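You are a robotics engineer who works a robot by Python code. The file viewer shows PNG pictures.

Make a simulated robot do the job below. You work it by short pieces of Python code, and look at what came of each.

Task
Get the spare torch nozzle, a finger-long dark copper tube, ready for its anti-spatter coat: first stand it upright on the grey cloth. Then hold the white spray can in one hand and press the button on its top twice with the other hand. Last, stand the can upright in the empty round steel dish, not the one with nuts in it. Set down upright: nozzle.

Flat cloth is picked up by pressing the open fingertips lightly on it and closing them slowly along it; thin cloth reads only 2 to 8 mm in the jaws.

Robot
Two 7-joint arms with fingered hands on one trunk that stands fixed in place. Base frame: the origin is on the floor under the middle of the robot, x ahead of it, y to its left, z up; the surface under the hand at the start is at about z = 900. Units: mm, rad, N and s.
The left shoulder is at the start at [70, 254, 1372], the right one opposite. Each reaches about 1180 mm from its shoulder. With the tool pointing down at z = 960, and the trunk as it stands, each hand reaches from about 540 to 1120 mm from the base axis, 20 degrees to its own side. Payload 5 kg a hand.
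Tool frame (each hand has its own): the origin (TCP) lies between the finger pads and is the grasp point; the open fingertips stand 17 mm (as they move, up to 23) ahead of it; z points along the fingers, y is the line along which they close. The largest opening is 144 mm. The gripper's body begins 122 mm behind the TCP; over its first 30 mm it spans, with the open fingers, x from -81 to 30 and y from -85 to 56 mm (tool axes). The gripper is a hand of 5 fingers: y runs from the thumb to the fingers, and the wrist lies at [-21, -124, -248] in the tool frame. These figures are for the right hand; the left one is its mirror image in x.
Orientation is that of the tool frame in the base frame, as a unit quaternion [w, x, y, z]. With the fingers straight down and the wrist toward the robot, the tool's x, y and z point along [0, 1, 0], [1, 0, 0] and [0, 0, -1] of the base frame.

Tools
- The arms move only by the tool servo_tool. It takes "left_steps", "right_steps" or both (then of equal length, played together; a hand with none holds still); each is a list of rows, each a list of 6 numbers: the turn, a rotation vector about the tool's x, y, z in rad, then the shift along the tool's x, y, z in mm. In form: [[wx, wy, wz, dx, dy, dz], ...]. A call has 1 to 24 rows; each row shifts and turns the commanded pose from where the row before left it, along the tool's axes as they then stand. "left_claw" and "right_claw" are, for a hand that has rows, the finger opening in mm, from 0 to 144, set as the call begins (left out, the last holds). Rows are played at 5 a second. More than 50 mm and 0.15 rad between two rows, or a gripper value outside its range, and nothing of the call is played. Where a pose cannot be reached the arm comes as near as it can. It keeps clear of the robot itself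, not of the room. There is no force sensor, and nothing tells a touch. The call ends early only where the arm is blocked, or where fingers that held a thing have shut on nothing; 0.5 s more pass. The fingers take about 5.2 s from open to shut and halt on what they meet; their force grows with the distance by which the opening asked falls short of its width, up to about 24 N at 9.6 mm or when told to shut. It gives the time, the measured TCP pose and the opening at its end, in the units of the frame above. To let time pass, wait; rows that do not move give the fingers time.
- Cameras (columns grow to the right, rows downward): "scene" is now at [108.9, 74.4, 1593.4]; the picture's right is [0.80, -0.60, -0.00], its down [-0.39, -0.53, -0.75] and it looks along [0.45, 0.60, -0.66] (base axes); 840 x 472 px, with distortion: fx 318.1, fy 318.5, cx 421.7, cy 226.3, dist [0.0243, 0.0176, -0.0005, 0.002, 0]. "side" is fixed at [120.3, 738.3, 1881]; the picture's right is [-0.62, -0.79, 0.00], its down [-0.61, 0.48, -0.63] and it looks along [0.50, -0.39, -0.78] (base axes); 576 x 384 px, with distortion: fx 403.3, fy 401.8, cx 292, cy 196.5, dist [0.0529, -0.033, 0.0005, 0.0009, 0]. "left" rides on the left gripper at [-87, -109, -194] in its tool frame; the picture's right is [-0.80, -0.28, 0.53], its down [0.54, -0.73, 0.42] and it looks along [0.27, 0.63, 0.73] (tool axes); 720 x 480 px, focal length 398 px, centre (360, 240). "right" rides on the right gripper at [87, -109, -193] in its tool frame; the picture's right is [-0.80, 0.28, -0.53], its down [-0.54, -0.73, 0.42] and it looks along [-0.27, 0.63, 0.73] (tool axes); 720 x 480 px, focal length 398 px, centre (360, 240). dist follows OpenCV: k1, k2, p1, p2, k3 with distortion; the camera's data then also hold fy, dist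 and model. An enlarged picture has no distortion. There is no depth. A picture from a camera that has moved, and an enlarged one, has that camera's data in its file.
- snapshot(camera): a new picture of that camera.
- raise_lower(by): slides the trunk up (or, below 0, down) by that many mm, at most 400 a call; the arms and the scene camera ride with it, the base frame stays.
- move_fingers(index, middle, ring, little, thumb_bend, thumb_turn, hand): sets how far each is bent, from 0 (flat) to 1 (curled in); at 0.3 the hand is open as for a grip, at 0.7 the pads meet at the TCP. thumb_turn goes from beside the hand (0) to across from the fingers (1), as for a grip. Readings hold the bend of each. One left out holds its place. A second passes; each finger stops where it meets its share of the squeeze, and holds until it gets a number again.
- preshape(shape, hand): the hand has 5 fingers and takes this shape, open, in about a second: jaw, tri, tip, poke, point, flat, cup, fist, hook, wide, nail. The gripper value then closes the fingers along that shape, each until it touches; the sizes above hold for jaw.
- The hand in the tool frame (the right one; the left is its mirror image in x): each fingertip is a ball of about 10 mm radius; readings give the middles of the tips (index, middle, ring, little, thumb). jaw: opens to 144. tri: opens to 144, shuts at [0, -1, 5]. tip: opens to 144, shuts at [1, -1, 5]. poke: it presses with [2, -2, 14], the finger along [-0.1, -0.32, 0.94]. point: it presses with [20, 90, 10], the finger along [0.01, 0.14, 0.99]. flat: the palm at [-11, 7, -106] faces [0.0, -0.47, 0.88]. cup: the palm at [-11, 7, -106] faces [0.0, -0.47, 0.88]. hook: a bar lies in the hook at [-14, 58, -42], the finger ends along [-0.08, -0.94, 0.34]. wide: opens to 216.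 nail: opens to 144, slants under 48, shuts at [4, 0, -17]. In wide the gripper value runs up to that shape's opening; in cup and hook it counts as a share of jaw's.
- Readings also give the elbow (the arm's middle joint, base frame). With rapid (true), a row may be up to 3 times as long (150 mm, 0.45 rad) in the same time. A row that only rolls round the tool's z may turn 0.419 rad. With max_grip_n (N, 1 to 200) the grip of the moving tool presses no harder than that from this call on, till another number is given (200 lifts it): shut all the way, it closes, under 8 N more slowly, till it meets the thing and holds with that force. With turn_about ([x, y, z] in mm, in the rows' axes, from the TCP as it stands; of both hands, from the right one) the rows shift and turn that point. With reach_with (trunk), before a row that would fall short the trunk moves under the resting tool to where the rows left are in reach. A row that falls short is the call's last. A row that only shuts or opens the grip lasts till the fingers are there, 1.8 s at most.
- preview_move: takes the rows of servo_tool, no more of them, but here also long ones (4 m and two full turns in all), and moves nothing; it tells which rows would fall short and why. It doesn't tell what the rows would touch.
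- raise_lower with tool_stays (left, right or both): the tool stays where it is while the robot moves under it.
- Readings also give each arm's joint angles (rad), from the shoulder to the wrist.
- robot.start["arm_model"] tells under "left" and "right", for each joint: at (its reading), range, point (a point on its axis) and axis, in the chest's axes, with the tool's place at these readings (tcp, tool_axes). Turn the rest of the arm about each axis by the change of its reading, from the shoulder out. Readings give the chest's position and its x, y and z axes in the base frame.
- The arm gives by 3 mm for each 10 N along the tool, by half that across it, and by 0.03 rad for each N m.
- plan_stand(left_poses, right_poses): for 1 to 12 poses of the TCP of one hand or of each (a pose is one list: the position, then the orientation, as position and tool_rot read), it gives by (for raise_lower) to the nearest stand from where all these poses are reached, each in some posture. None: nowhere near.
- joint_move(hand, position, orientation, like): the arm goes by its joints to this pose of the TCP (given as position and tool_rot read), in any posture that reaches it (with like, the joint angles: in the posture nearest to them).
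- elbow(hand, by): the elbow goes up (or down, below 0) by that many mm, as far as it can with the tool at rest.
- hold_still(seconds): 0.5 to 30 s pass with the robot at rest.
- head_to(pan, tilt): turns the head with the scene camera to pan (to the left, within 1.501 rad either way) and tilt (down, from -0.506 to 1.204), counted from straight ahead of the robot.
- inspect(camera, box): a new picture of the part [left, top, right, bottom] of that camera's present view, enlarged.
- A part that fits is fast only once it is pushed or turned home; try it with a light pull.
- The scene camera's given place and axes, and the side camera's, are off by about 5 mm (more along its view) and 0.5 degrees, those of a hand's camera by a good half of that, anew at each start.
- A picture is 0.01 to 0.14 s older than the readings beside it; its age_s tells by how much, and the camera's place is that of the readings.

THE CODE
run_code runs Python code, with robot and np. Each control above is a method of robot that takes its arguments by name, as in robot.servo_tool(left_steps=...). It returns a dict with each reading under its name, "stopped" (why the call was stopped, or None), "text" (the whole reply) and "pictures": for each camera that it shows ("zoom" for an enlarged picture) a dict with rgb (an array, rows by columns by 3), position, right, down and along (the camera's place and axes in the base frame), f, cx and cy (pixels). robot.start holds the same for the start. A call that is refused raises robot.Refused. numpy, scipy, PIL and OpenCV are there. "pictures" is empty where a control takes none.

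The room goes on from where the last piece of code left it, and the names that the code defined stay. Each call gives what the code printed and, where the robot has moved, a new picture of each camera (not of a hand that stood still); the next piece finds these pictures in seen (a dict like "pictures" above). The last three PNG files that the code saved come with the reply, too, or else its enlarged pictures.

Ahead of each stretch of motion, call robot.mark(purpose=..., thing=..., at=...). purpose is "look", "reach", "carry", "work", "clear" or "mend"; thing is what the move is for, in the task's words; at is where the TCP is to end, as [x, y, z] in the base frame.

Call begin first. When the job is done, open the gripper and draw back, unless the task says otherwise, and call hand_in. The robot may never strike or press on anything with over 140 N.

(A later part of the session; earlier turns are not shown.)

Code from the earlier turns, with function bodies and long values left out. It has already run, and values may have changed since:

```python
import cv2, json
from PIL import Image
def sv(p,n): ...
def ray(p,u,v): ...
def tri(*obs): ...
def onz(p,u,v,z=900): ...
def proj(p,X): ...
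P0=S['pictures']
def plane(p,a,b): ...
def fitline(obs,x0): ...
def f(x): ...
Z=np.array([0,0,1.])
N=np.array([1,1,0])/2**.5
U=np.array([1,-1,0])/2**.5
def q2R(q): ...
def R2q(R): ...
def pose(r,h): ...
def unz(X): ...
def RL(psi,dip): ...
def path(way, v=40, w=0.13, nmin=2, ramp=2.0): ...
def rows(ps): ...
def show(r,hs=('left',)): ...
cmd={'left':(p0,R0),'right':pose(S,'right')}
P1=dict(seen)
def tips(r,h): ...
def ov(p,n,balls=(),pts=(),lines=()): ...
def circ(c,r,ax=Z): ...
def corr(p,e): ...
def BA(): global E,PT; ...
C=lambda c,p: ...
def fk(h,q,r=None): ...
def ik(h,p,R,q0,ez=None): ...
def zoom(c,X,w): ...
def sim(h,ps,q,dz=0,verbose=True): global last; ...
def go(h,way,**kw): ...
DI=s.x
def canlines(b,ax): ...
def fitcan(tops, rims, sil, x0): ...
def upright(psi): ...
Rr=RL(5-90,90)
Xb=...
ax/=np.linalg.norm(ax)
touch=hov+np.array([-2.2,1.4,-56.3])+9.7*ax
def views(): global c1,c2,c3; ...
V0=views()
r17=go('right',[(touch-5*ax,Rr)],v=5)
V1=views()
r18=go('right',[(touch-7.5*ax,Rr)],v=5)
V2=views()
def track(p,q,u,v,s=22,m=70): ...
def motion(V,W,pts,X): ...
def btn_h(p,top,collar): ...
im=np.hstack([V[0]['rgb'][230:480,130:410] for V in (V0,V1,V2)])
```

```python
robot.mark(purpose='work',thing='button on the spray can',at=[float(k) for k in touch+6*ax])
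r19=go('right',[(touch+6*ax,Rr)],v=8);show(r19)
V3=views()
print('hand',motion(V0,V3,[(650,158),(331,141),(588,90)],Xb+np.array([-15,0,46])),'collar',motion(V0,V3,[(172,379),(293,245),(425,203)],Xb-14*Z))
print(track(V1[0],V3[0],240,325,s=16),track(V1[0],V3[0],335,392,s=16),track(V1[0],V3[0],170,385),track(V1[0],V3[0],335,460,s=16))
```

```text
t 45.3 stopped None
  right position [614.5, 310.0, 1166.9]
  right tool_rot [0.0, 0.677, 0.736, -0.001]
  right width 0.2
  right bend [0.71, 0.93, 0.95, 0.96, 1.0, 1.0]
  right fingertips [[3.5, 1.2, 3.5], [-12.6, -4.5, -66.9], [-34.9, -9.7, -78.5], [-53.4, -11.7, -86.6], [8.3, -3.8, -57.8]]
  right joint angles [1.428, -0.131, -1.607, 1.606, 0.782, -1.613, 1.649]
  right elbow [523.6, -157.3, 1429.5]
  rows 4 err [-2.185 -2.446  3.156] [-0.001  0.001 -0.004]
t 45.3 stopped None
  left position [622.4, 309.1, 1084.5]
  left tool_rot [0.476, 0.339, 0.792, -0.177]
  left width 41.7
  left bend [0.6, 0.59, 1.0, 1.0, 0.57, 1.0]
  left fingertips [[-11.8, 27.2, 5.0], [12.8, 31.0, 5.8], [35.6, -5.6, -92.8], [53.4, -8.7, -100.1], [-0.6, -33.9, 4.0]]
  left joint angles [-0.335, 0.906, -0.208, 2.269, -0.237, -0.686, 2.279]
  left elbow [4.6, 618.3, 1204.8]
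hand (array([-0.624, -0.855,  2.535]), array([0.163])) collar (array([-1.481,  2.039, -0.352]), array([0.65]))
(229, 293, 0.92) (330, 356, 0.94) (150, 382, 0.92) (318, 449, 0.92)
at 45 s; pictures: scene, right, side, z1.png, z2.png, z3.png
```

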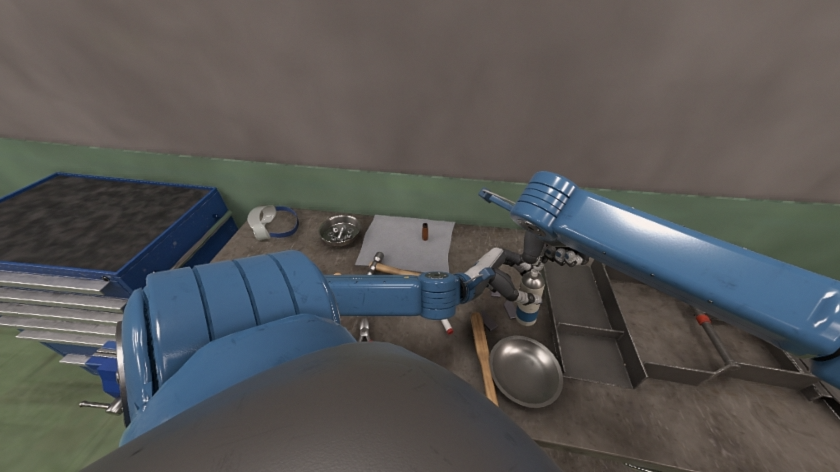

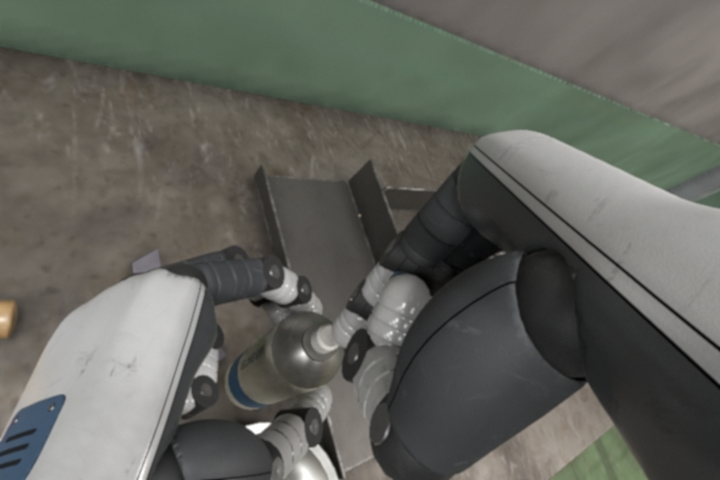

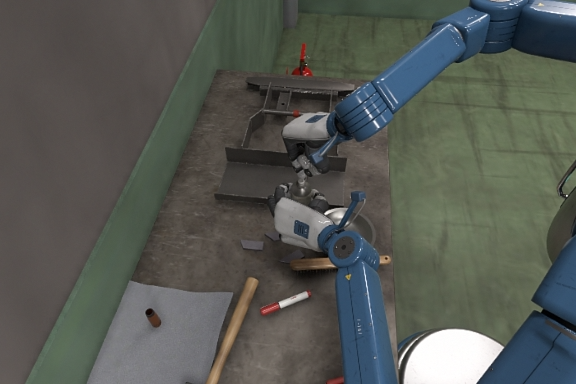

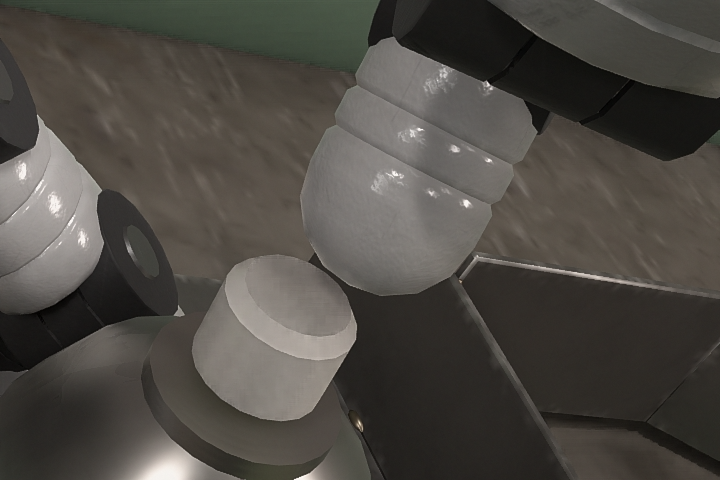

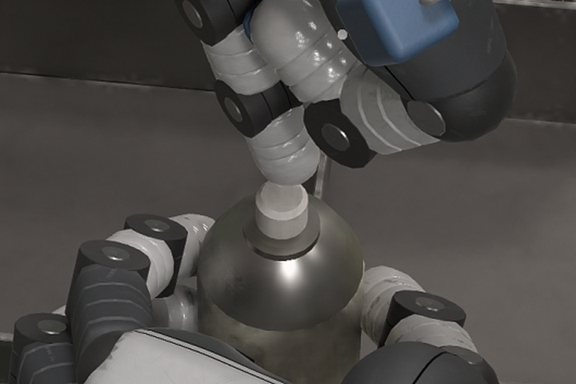

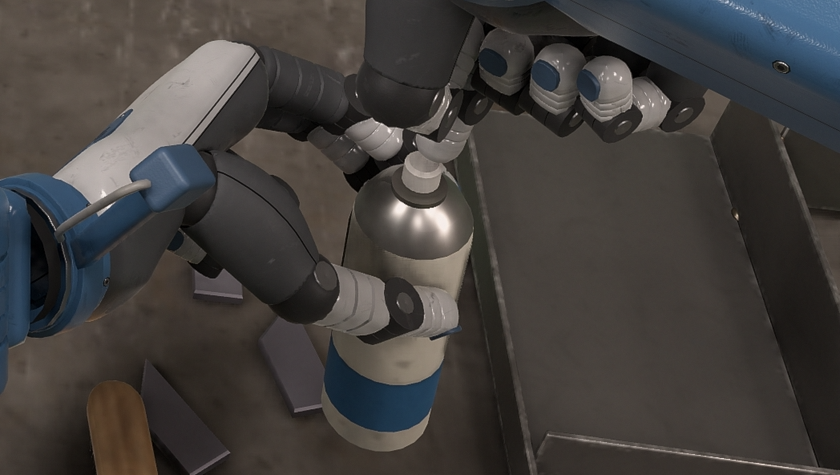

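```python
touch2=touch+np.array([-1.6,3.0,-0.4]);ax2=np.array([-.07,.08,1]);ax2/=np.linalg.norm(ax2)
robot.mark(purpose='work',thing='button on the spray can',at=[float(k) for k in touch2-7*ax2])
r20=go('right',[(touch2+2.5*ax2,Rr),(touch2-7*ax2,Rr)],v=5);show(r20)
V4=views()
print(track(V1[0],V4[0],240,325,s=16),track(V1[0],V4[0],335,392,s=16),track(V1[0],V4[0],170,385),track(V1[0],V4[0],335,460,s=16))
```

```text
t 46.8 stopped None
  right position [612.7, 312.3, 1152.8]
  right tool_rot [0.0, 0.677, 0.736, 0.0]
  right width 0.2
  right bend [0.71, 0.93, 0.95, 0.96, 1.0, 1.0]
  right fingertips [[4.4, -1.5, 2.9], [-12.6, -4.5, -66.9], [-34.9, -9.7, -78.5], [-53.4, -11.7, -86.6], [9.2, -4.3, -58.2]]
  right joint angles [1.412, -0.136, -1.618, 1.599, 0.764, -1.604, 1.655]
  right elbow [524.8, -155.2, 1423.1]
  rows 5 err [-3.112 -2.349  2.407] [ 0.     0.    -0.004]
t 46.8 stopped None
  left position [621.3, 307.7, 1084.1]
  left tool_rot [0.476, 0.339, 0.792, -0.177]
  left width 41.9
  left bend [0.6, 0.58, 1.0, 1.0, 0.57, 1.0]
  left fingertips [[-11.8, 27.2, 5.0], [12.8, 31.0, 5.8], [35.6, -5.6, -92.8], [53.4, -8.7, -100.1], [-0.2, -34.9, 3.5]]
  left joint angles [-0.333, 0.904, -0.209, 2.267, -0.239, -0.686, 2.278]
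  left elbow [3.5, 616.8, 1208.6]
(210, 326, 0.96) (309, 388, 0.94) (145, 389, 0.93) (314, 455, 0.94)
at 47 s; pictures: scene, right, side, z1.png, z2.png, z3.png
```

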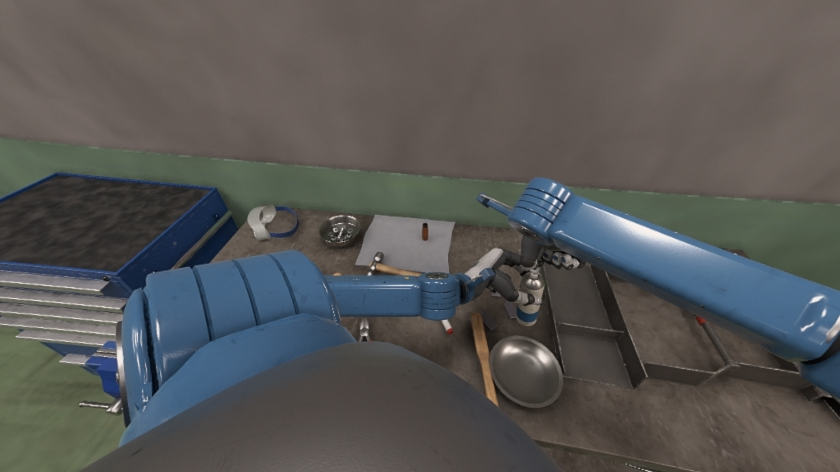

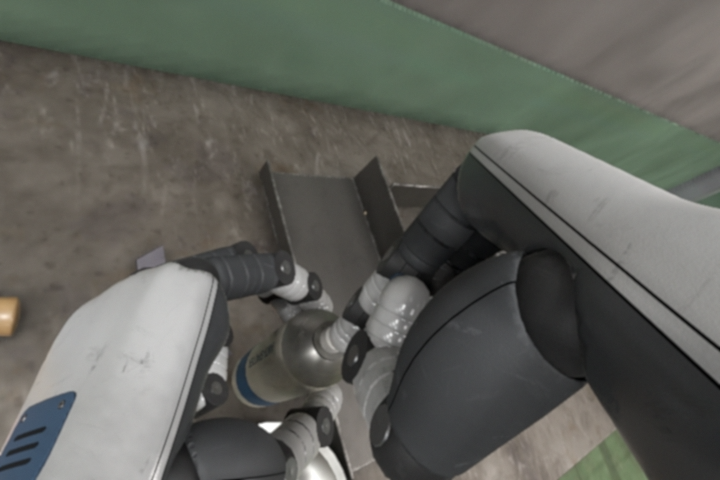

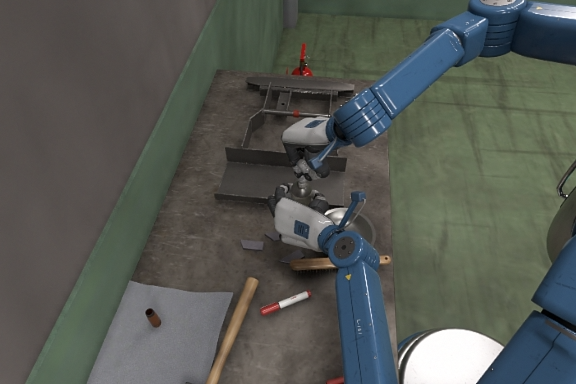

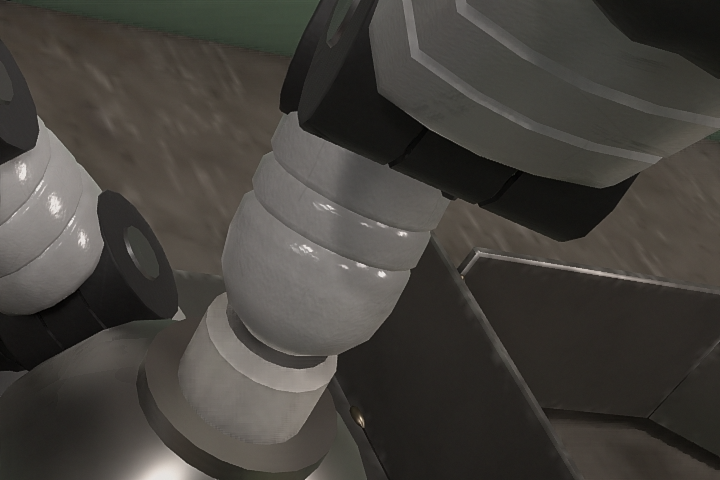

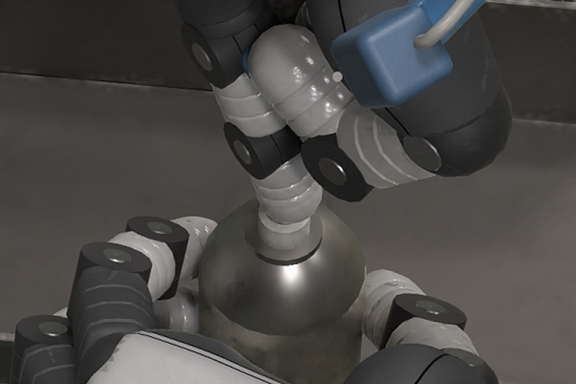

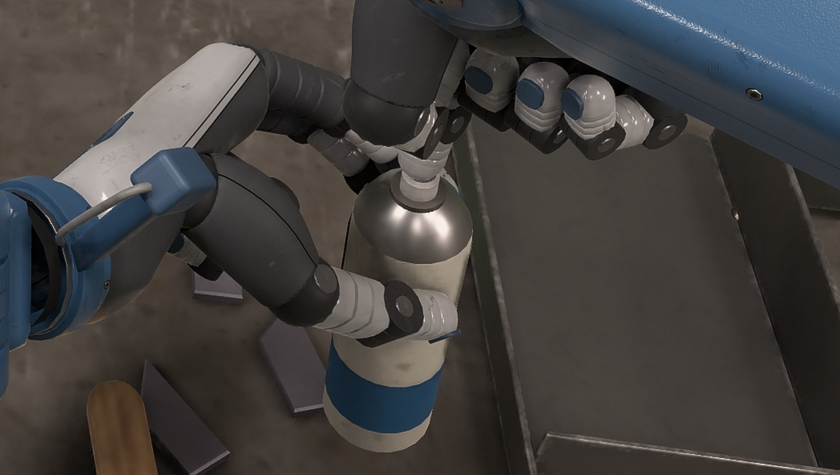

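```python
away=np.array([690,110,1370.])
robot.mark(purpose='clear',thing='button on the spray can',at=[float(k) for k in away])
wayR=[(touch2+40*ax2,Rr),(away,Rr)]
pv=robot.preview_move(right_steps=rows(path([cmd['right']]+wayR,v=36,ramp=3)))['text'];print(pv);assert pv.startswith('every row')
r21=go('right',wayR,v=36,ramp=3);show(r21)
p21,R21=pose(r21,'left')
d1=robot.inspect(camera='left',box=[150,210,555,480])['pictures']['zoom'];sv(d1,'z1.png')
d2=robot.inspect(camera='side',box=[256,166,400,262])['pictures']['zoom'];sv(d2,'z2.png')
d3=robot.inspect(camera='scene',box=[465,258,605,337])['pictures']['zoom'];sv(d3,'z3.png')
```

```text
every row is in reach
right fingertips at the last pose, as now bent (base frame): [[684.0, 111.0, 1370.0], [682.0, 94.0, 1440.0], [679.0, 72.0, 1451.0], [679.0, 53.0, 1460.0], [681.0, 116.0, 1431.0]]
t 49.8 stopped None
  right position [687.6, 106.4, 1372.1]
  right tool_rot [-0.001, 0.677, 0.736, 0.0]
  right width 0.2
  right bend [0.71, 0.93, 0.95, 0.96, 1.0, 1.0]
  right fingertips [[2.8, 1.0, 3.9], [-12.6, -4.5, -66.9], [-34.9, -9.7, -78.5], [-53.4, -11.7, -86.6], [9.0, -3.9, -58.4]]
  right joint angles [1.726, 0.293, -1.457, 1.841, 1.112, -1.606, 1.435]
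  right elbow [520.8, -354.6, 1570.2]
  rows 13 err [-2.4 -3.6  2.1] [ 0.001  0.001 -0.004]
t 49.8 stopped None
  left position [620.1, 308.5, 1085.5]
  left tool_rot [0.476, 0.339, 0.792, -0.177]
  left width 41.9
  left bend [0.6, 0.59, 1.0, 1.0, 0.57, 1.0]
  left fingertips [[-11.8, 27.2, 5.0], [11.5, 31.2, 5.7], [35.6, -5.6, -92.8], [53.4, -8.7, -100.1], [-1.0, -34.1, 3.9]]
  left joint angles [-0.337, 0.911, -0.209, 2.265, -0.243, -0.682, 2.288]
  left elbow [5.4, 621.7, 1206.9]
at 50 s; pictures: scene, right, side, z1.png, z2.png, z3.png
```

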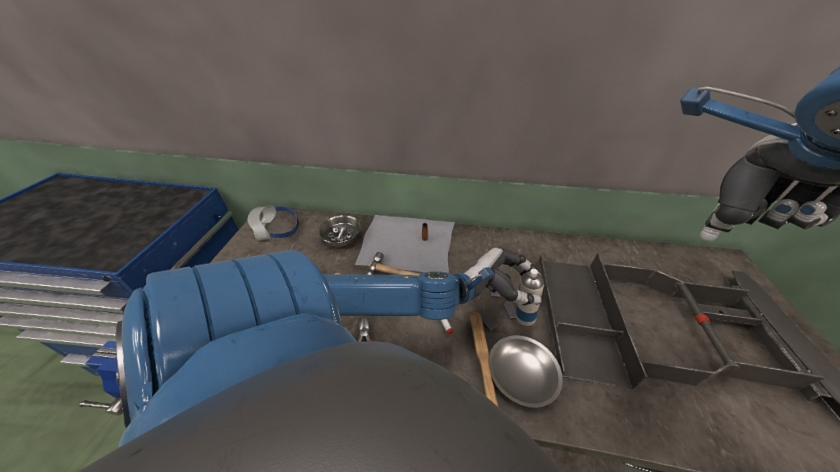

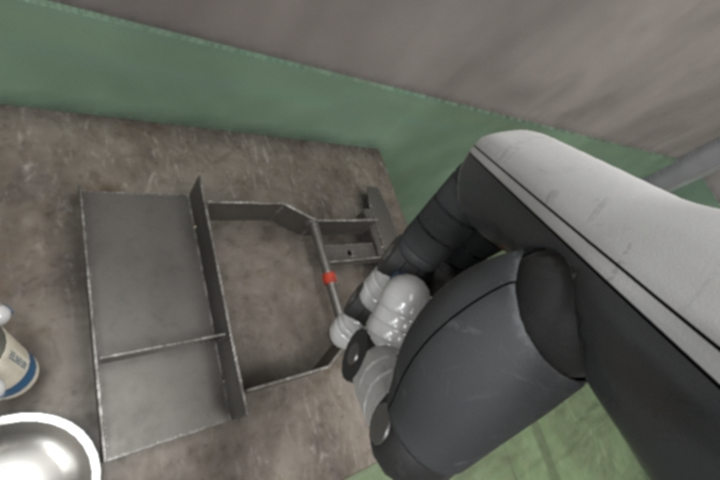

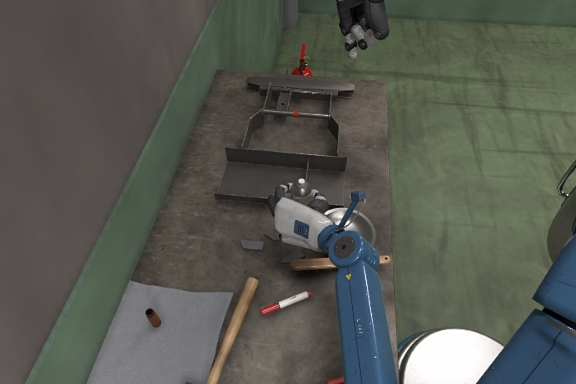

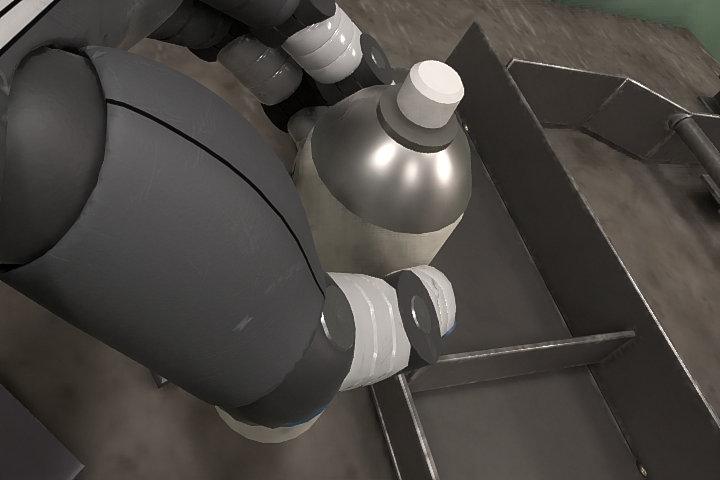

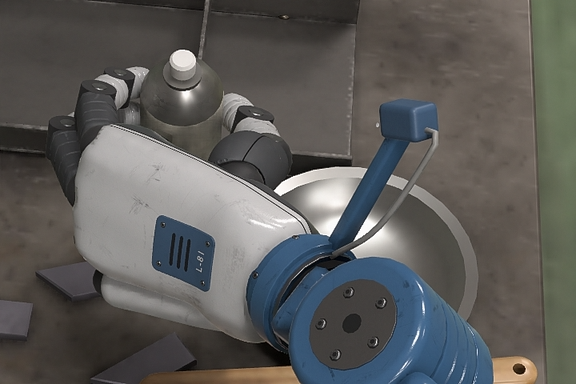

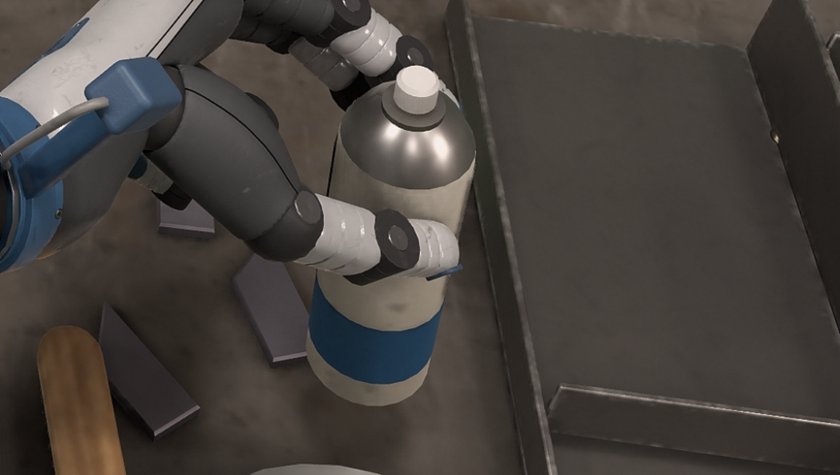

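```python
P21=dict(seen)
L=C('left',d1);Sd=C('side',d2);Sc=C('scene',d3);Rg_=C('right',P21['right'])
b,a=fitcan([(L,438,77),(Sd,182,59),(Sc,417,79)],[(L,*k,187,25.5) for k in [(217,408),(240,434),(272,443),(310,428)]]+[(Sc,*k,187,25.5) for k in [(308,355),(335,393),(378,406),(418,388)]]+[(Sc,*k,35.5,26.2) for k in [(342,138),(380,180),(450,183)]]+[(L,*k,35.5,26.2) for k in [(312,160),(350,210),(430,233)]],[(L,440,248),(Sd,222,135),(Sc,438,325),(Sc,313,290),(Sc,464,212)],Xb)
print(b,a,np.degrees(np.arccos(a[2])),'bottom',b-188*a,'tool',R21.T@(b-p21),R21.T@a)
for t in tips(r21,'left')[[0,1,4]]:
    v=t-b;print('depth',-v@a,'radial',R21.T@(v-(v@a)*a),np.linalg.norm(v-(v@a)*a))
dl=[circ(np.r_[DI[:3]],DI[3]),circ(np.r_[DI[:2],903],26)]
d4=robot.inspect(camera='scene',box=[455,330,605,414])['pictures']['zoom'];ov(C('scene',d4),'z1.png',lines=dl)
d5=robot.inspect(camera='right',box=[0,320,240,480])['pictures']['zoom'];ov(C('right',d5),'z2.png',lines=dl+canlines(b,a))
```

```text
res [ 0.3 -0.1  0.5  0.2  0.3 -0.1 -0.2  0.4  0.   0.1 -0.2 -0.4 -0.2  0.1  0.1  0.2  0.1 -0.7 -0.4  0.   0.2 -0.2 -0.1 -0.1  0.6  0.3  0.6  0.7]
[ 613.551  315.144 1143.638] [-0.068  0.077  0.995] 5.926168431683405 bottom [626.396 300.592 956.643] tool [-46.283   2.544 -36.311] [-0.819  0.049 -0.572]
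depth 50.65752823913447 radial [-7.009 27.123 12.353] 30.6165784653996
depth 69.94692878522247 radial [ 0.492 32.062  2.026] 32.1302015141978
depth 61.85989337838816 radial [ -5.384 -33.631   4.849] 34.40307330626166
at 50 s; pictures: z1.png, z2.png
```

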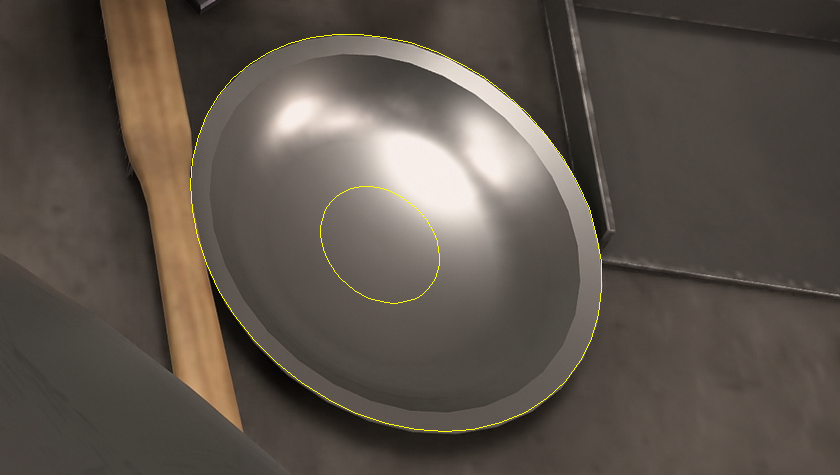

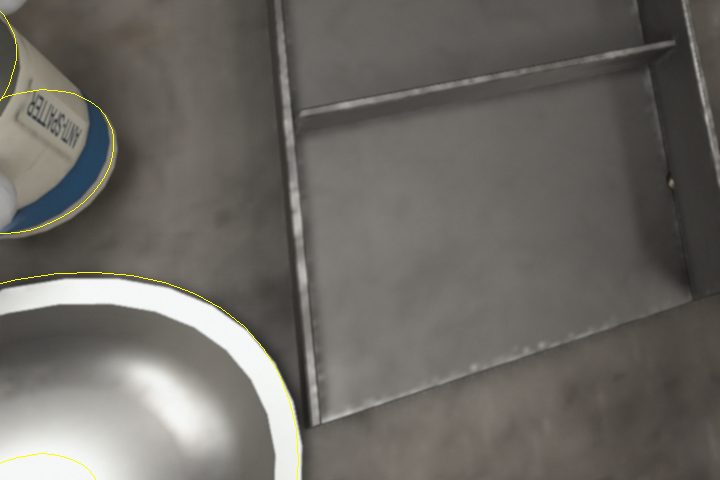

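```python
butt=R21.T@(b-p21);axt=R21.T@a;bott=butt-188*axt
Rd=upright(-58);print(np.degrees(np.arcsin(-Rd[2,2])))
off=cmd['left'][0]-p21
fw=Rd[:,2]*[1,1,0];fw/=np.linalg.norm(fw)
dish=np.r_[DI[:2],904.]-Rd@bott+off-4*fw
wayL=[(dish+np.array([12,12,50.]),Rd),(dish+16*Z,Rd)]
psL=path([cmd['left']]+wayL,v=18,w=0.06)
sim('left',psL,np.array(r21['left_joint angles']))
pv=robot.preview_move(left_steps=rows(psL))['text'];print(pv);assert pv.startswith('every row')
robot.mark(purpose='carry',thing='white spray can',at=[float(k) for k in dish])
r22=go('left',wayL,v=18,w=0.06)
p22,R22=pose(r22,'left')
def views2(r):
    p,R=pose(r,'left');ln=canlines(p+R@butt,R@axt)[:1]+dl[:1]
    e1=robot.inspect(camera='left',box=[150,210,555,480])['pictures']['zoom'];ov(C('left',e1),'z1.png',lines=ln[1:])
    e2=robot.inspect(camera='side',box=[280,176,412,264])['pictures']['zoom'];ov(C('side',e2),'z2.png',lines=ln[1:])
    e3=robot.inspect(camera='scene',box=[440,310,620,411])['pictures']['zoom'];ov(C('scene',e3),'z3.png',lines=dl)
    return e1,e2,e3
W0=views2(r22)
```

```text
34.86465079128227
[[  -0.33    0.92   -0.21    2.25   -0.23   -0.66    2.29    9.44  619.1  1210.72  444.45    0.  ]
 [  -0.35    0.92   -0.22    2.27   -0.23   -0.67    2.28    6.37  621.66 1214.72  444.08    0.  ]
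 [  -0.37    0.95   -0.24    2.32   -0.24   -0.68    2.26    2.76  628.01 1224.13  446.03    0.  ]
 [  -0.38    0.98   -0.28    2.36   -0.23   -0.68    2.23    4.16  637.08 1236.72  453.43    0.  ]
 [  -0.38    1.02   -0.32    2.39   -0.22   -0.67    2.19    9.3   645.64 1248.5   463.11    0.  ]
 [  -0.39    0.97   -0.35    2.36   -0.27   -0.65    2.18   -3.85  630.99 1230.08  443.46    0.  ]]
[  -0.4     0.96   -0.35    2.35   -0.29   -0.64    2.18   -6.27  628.09 1226.68  439.69    0.  ] min elbow z 1211.0
every row is in reach
left fingertips at the last pose, as now bent (base frame): [[561.0, 224.0, 1057.0], [557.0, 237.0, 1036.0], [474.0, 297.0, 1072.0], [465.0, 310.0, 1062.0], [505.0, 198.0, 1045.0]]
t 52.5 stopped None
  left position [530.7, 219.6, 1048.6]
  left tool_rot [0.415, 0.441, 0.769, -0.207]
  left width 41.9
  left bend [0.6, 0.59, 1.0, 1.0, 0.57, 1.0]
  left fingertips [[-11.8, 27.2, 5.0], [11.5, 31.2, 5.7], [35.6, -5.6, -92.8], [53.4, -8.7, -100.1], [-1.0, -34.1, 3.9]]
  left joint angles [-0.403, 0.949, -0.351, 2.361, -0.293, -0.649, 2.171]
  left elbow [-10.5, 627.7, 1223.0]
  rows 11 err [-1.135 -0.621 -0.111] [-0.002  0.    -0.   ]
at 52 s; pictures: scene, left, side, z1.png, z2.png, z3.png
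```

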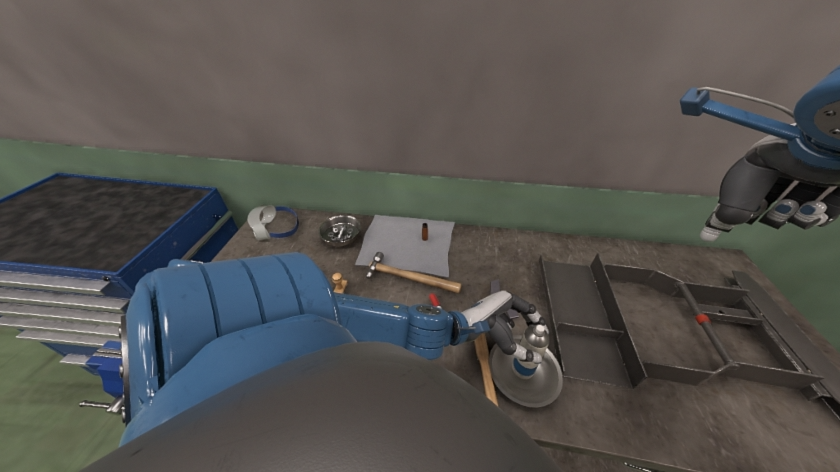

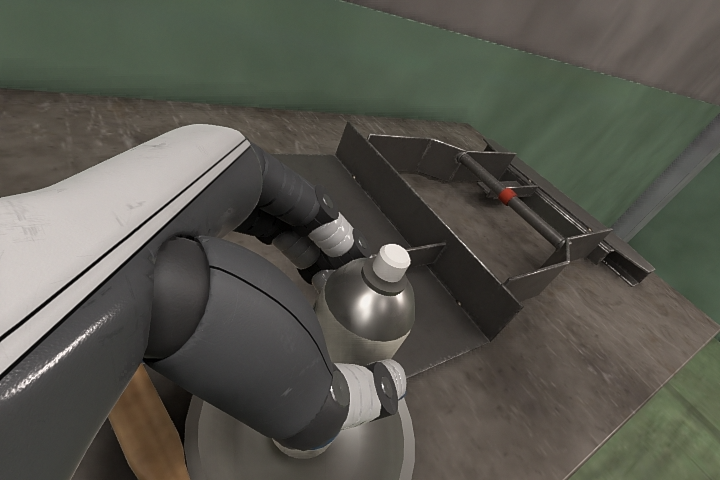

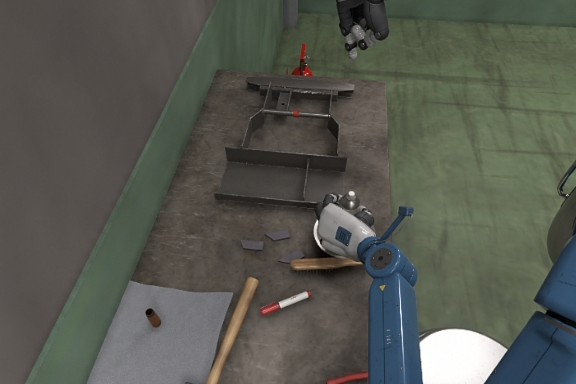

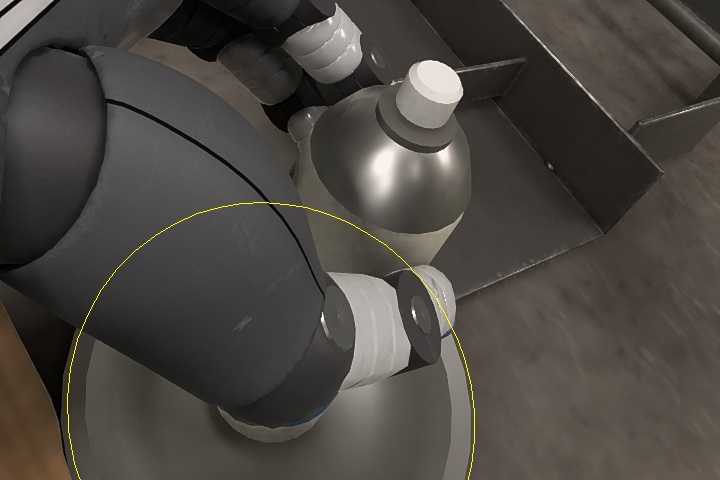

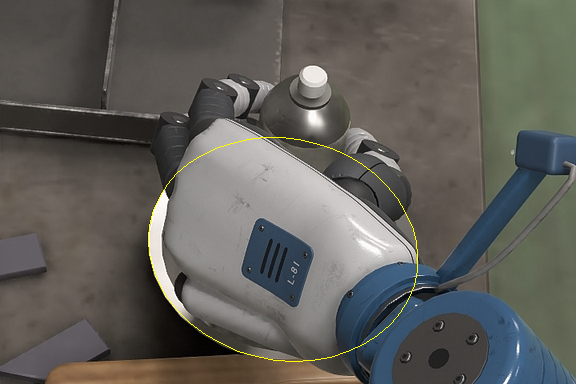

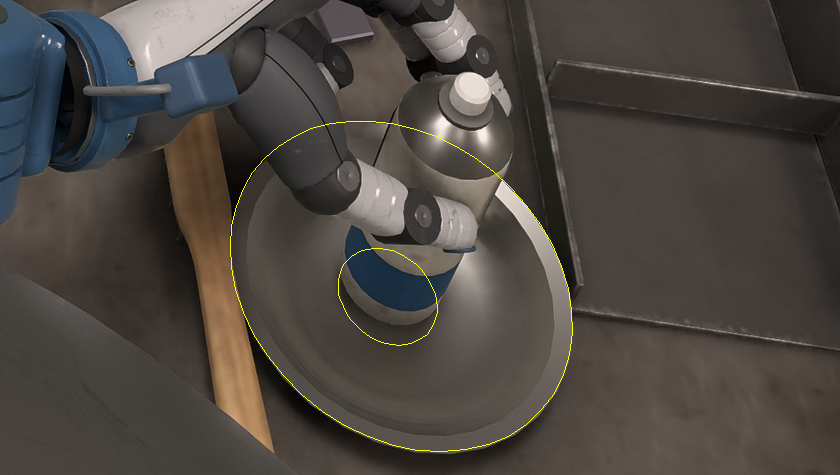

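```python
print(p22+R22@bott)
tgt=cmd['left'][0]+np.r_[np.array([529.7,219.3])-(p22+R22@bott)[:2],-16.5]
robot.mark(purpose='carry',thing='white spray can',at=[float(k) for k in tgt])
r23=go('left',[(tgt,Rd)],v=5)
p23,R23=pose(r23,'left');print(p23+R23@bott)
W1=views2(r23)
print('can in hand',track(W0[0],W1[0],432,95,s=40),track(W0[0],W1[0],420,315,s=25))
def mot2(V,W,pts,X):
    J=[];d=[]
    for c,p,q,uv in zip(('side','scene'),V[1:],W[1:],pts):
        t=track(p,q,*uv,m=40);P_=C(c,p);Jc=np.stack([proj(P_,X+e)[0]-proj(P_,X)[0] for e in np.eye(3)],1);sc=np.linalg.norm(Jc[0]);J.append(Jc/sc);d.append((np.array(t[:2])-uv)/sc);print(t)
    return np.linalg.lstsq(np.vstack(J),np.concatenate(d),rcond=None)[0]
print(mot2(W0,W1,[(313,82),(470,95)],p22+R22@butt-15*Z))
```

```text
[528.697 221.963 919.384]
t 54.1 stopped None
  left position [533.2, 216.0, 1033.4]
  left tool_rot [0.414, 0.441, 0.769, -0.206]
  left width 41.9
  left bend [0.6, 0.59, 1.0, 1.0, 0.57, 1.0]
  left fingertips [[-11.8, 27.2, 5.0], [11.5, 31.2, 5.7], [35.6, -5.6, -92.8], [53.4, -8.7, -100.1], [-1.0, -34.1, 3.9]]
  left joint angles [-0.401, 0.916, -0.363, 2.328, -0.314, -0.627, 2.159]
  left elbow [-16.2, 616.0, 1212.2]
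  rows 6 err [ 0.362 -1.558  1.189] [ 0.     0.001 -0.   ]
[531.112 218.675 904.191]
can in hand (432, 95, 0.96) (420, 315, 1.0)
(314, 97, 0.99)
(467, 119, 0.97)
[ -0.215  -3.176 -15.97 ]
at 54 s; pictures: scene, left, side, z1.png, z2.png, z3.png
```

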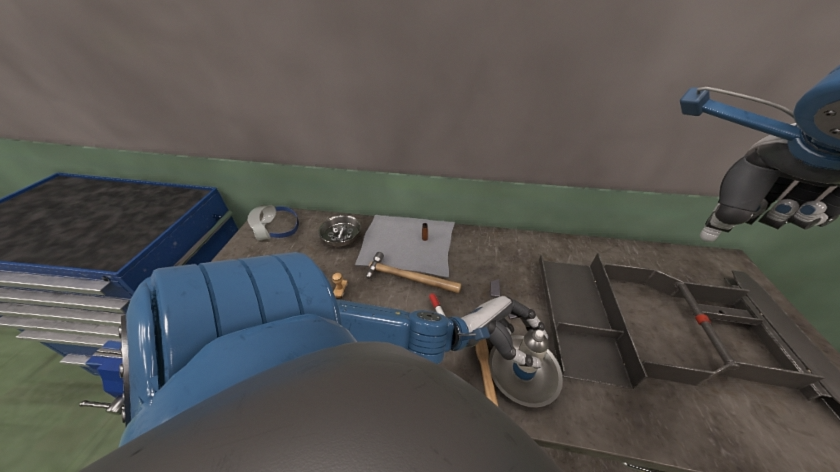

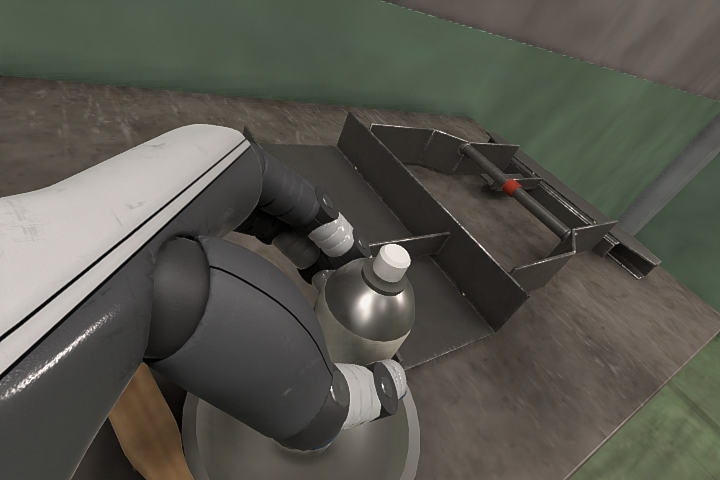

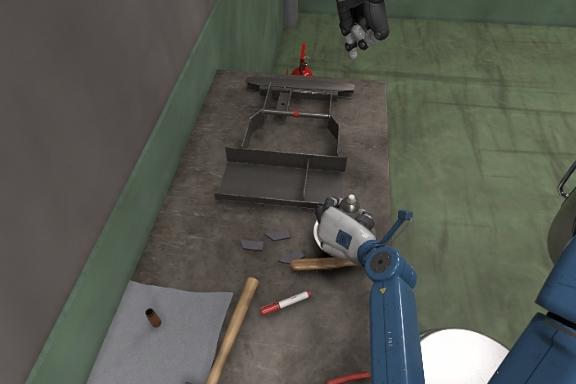

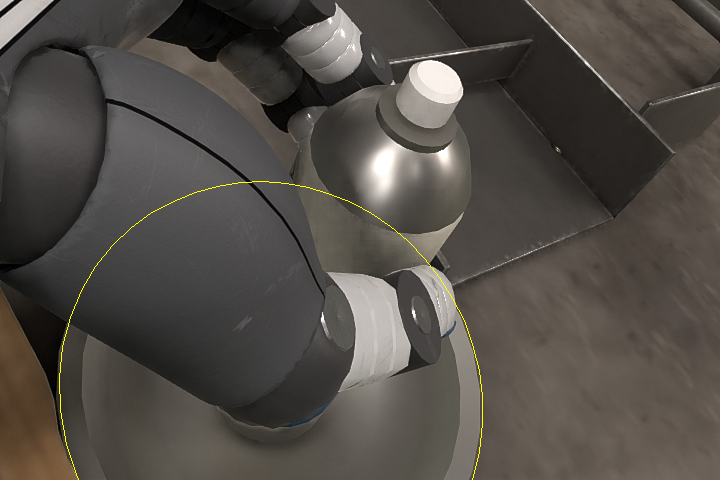

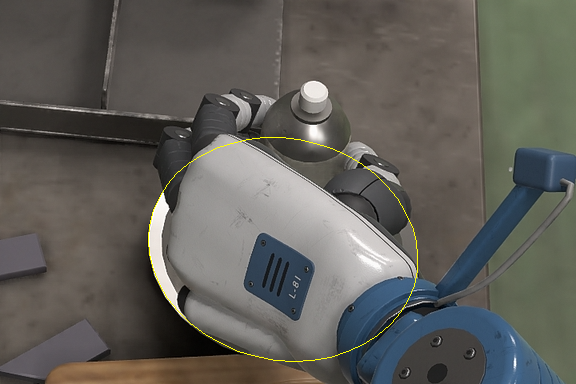

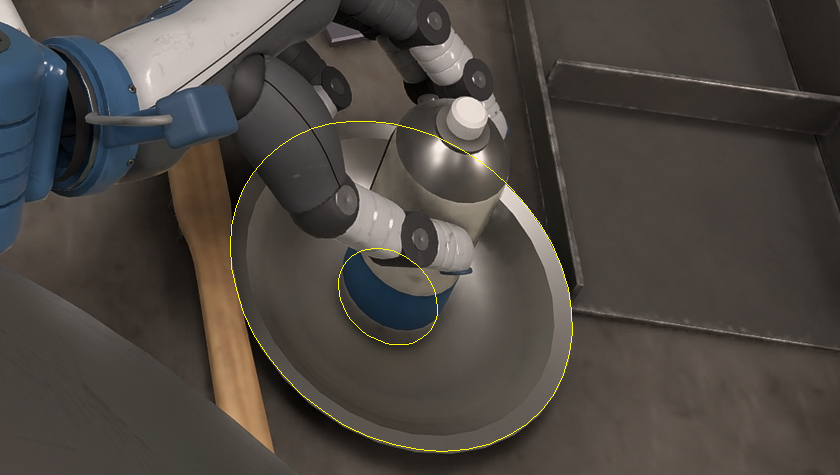

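```python
tgt=tgt-2.5*Z
robot.mark(purpose='carry',thing='white spray can',at=[float(k) for k in tgt])
r24=go('left',[(tgt,Rd)],v=5)
p24,R24=pose(r24,'left');print(p24+R24@bott)
W2=views2(r24)
print('can in hand',track(W1[0],W2[0],432,95,s=40),track(W1[0],W2[0],420,315,s=25),'bg',track(W1[0],W2[0],610,215,s=25),track(W0[0],W1[0],603,232,s=25))
print(mot2(W1,W2,[(314,97),(467,119)],p23+R23@butt-15*Z))
```

```text
t 54.8 stopped None
  left position [531.8, 216.7, 1030.2]
  left tool_rot [0.415, 0.441, 0.768, -0.207]
  left width 42.1
  left bend [0.6, 0.59, 1.0, 1.0, 0.57, 1.0]
  left fingertips [[-11.8, 27.2, 5.0], [12.8, 30.7, 5.1], [35.6, -5.6, -92.8], [53.4, -8.7, -100.1], [-1.0, -34.1, 3.9]]
  left joint angles [-0.4, 0.918, -0.37, 2.325, -0.325, -0.625, 2.169]
  left elbow [-14.9, 616.6, 1212.1]
  rows 2 err [-1.038 -0.858  0.489] [-0.002 -0.001 -0.001]
[529.907 219.011 900.981]
can in hand (432, 95, 0.98) (420, 315, 1.0) bg (610, 215, 0.99) (612, 216, 0.97)
(314, 98, 0.98)
(467, 121, 0.99)
[ 0.114 -0.343 -1.358]
at 55 s; pictures: scene, side, z1.png, z2.png, z3.png
```

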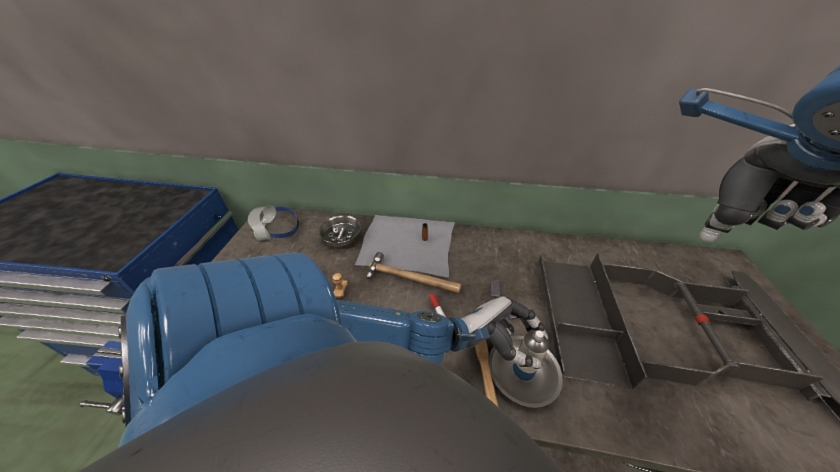

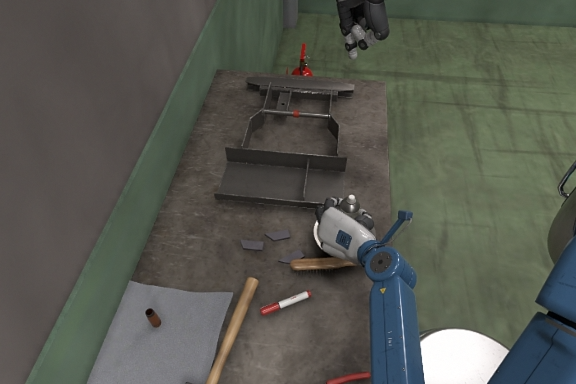

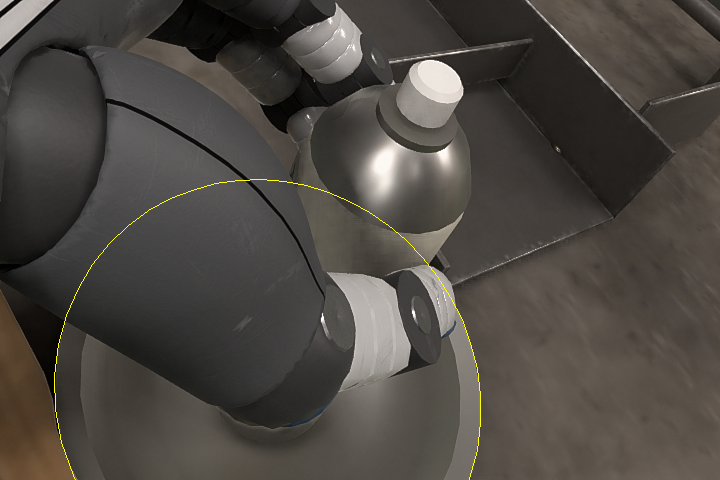

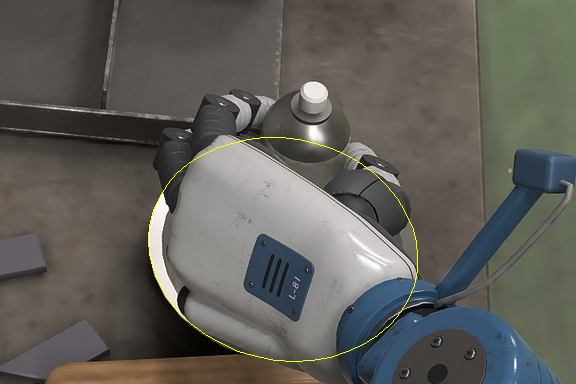

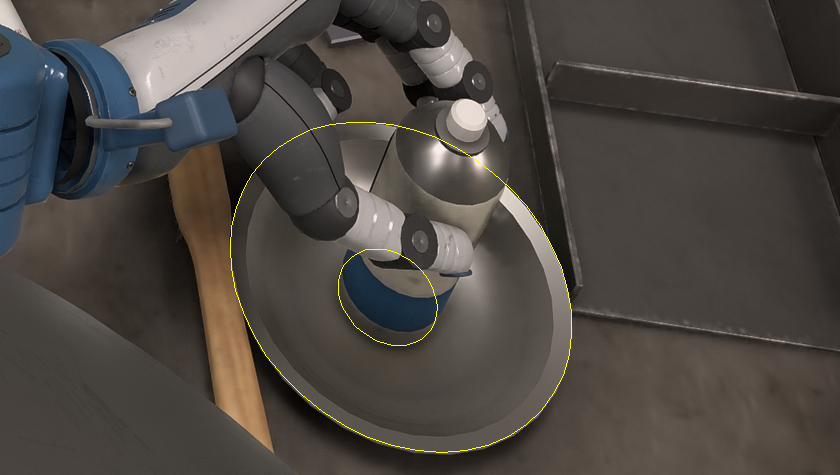

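```python
out=tgt-Rd[:,2]*90
end=out+np.array([-15,45,110.])
robot.mark(purpose='clear',thing='white spray can',at=[float(k) for k in end])
last=r25=robot.servo_tool(left_steps=[[0.]*6],left_claw=90);show(r25)
W3=views2(r25)
```

```text
t 56.8 stopped None
  left position [532.5, 216.3, 1029.3]
  left tool_rot [0.415, 0.442, 0.769, -0.206]
  left width 89.2
  left bend [0.45, 0.45, 0.95, 0.96, 0.45, 0.99]
  left fingertips [[-11.8, 55.0, 6.9], [13.6, 55.7, 5.8], [35.3, -9.8, -78.7], [52.7, -11.1, -88.0], [-0.9, -56.8, 4.3]]
  left joint angles [-0.4, 0.916, -0.37, 2.323, -0.325, -0.623, 2.169]
  left elbow [-13.2, 617.2, 1214.2]
at 57 s; pictures: scene, left, side, z1.png, z2.png, z3.png
```

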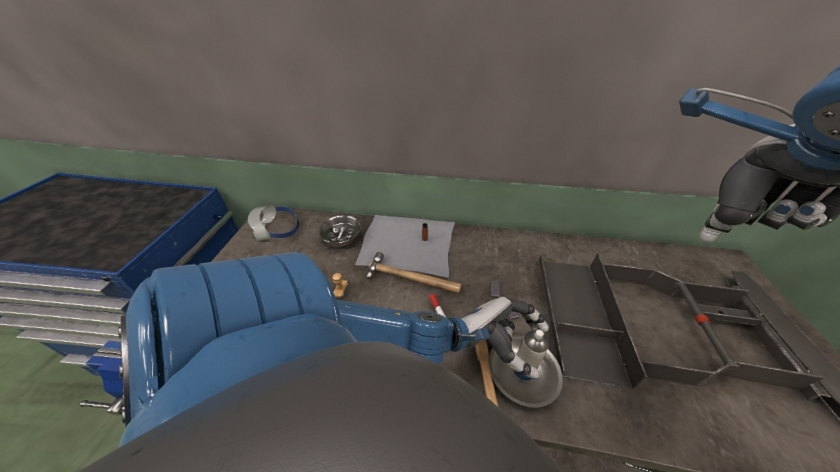

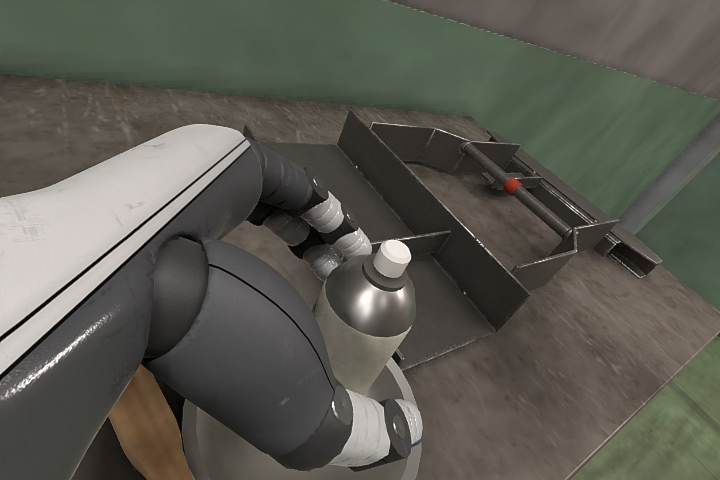

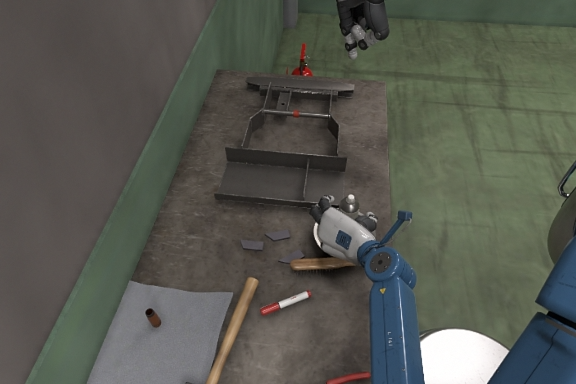

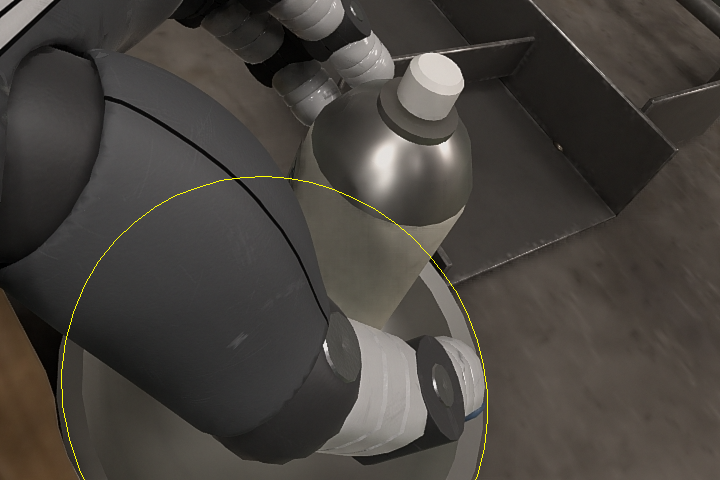

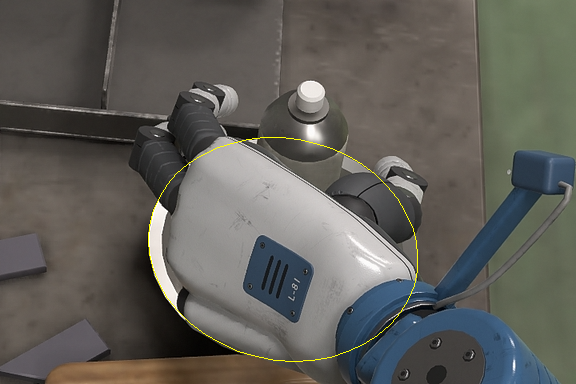

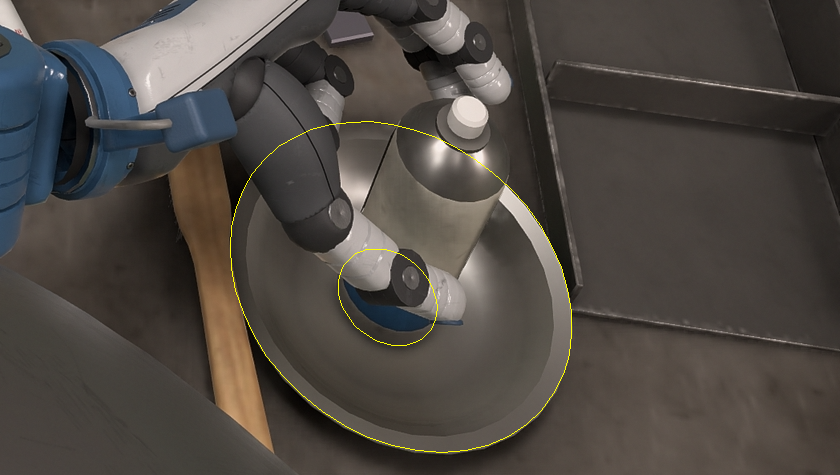

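```python
end=np.array([530,390,1170.])
wayL=[(tgt-Rd[:,2]*45,Rd),(out,Rd),(end,Rd)]
psL=path([cmd['left']]+wayL,v=32)
sim('left',psL,np.array(r25['left_joint angles']))
pv=robot.preview_move(left_steps=rows(psL))['text'];print(pv);assert pv.startswith('every row')
robot.mark(purpose='clear',thing='white spray can',at=[float(k) for k in end])
r26=go('left',wayL,claw=144,v=32)
f1=robot.inspect(camera='scene',box=[440,310,620,411])['pictures']['zoom'];ov(C('scene',f1),'z1.png',pts=[np.r_[DI[:2],1091]],lines=dl)
f2=zoom('scene',PT['noz2']-35*Z,160);ov(C('scene',f2),'z2.png',pts=[PT['noz2'],PT['noz2']-70*Z])
now=robot.snapshot(camera='scene')['pictures']['scene']
uu,nn=np.meshgrid(np.arange(-700,950,1.2),np.arange(1100,380,-1.2));G=(uu[...,None]*U+nn[...,None]*N+908*Z).reshape(-1,3)
def top(p):
    q=proj(C('scene',p),G).reshape(*uu.shape,2).astype(np.float32);return cv2.remap(p['rgb'],q[...,0],q[...,1],cv2.INTER_CUBIC)
Image.fromarray(np.vstack([top(P1['scene']),top(now)])).save('z3.png')
print('pliers tip start',onz(C('scene',P0['scene']),353,293,905),'expected px now',proj(C('scene',now),onz(C('scene',P0['scene']),353,293,905)))
```

```text
[[  -0.39    0.93   -0.37    2.31   -0.31   -0.61    2.17  -10.77  617.85 1214.81  429.27    0.  ]
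 [  -0.48    0.99   -0.28    2.35   -0.31   -0.59    2.22  -23.64  636.1  1244.79  433.07    0.  ]
 [  -0.74    1.07   -0.02    2.42   -0.3    -0.53    2.3   -55.88  661.57 1306.88  428.29    0.  ]
 [  -0.98    1.13    0.3     2.44   -0.19   -0.44    2.32  -68.41  679.26 1363.25  431.94    0.  ]
 [  -1.15    1.16    0.58    2.41    0.02   -0.36    2.23  -71.06  688.47 1401.55  436.57    0.  ]
 [  -1.15    1.17    0.66    2.37    0.22   -0.33    2.08  -68.95  689.7  1404.15  438.93    0.  ]]
[  -1.15    1.17    0.66    2.37    0.22   -0.33    2.08  -68.95  689.7  1404.15  438.93    0.  ] min elbow z 1215.0
every row is in reach
left fingertips at the last pose, as now bent (base frame): [[582.0, 407.0, 1179.0], [575.0, 420.0, 1159.0], [475.0, 454.0, 1186.0], [465.0, 469.0, 1177.0], [482.0, 355.0, 1165.0]]
t 59.3 stopped None
  left position [528.6, 387.1, 1169.9]
  left tool_rot [0.414, 0.441, 0.769, -0.207]
  left width 136.7
  left bend [0.32, 0.3, 0.95, 0.96, 0.34, 0.97]
  left fingertips [[-11.7, 75.6, 6.0], [13.0, 82.0, 6.1], [35.3, -9.8, -78.7], [50.9, -12.1, -86.9], [-1.1, -82.8, 3.1]]
  left joint angles [-1.129, 1.145, 0.639, 2.398, 0.241, -0.356, 2.037]
  left elbow [-75.8, 689.4, 1396.5]
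  rows 10 err [-1.4 -2.9 -0.1] [-0.001  0.002 -0.001]
pliers tip start [270.46  598.037 905.   ] expected px now [[359.111 319.63 ]]
at 61 s; pictures: scene, left, side, z1.png, z2.png, z3.png
```

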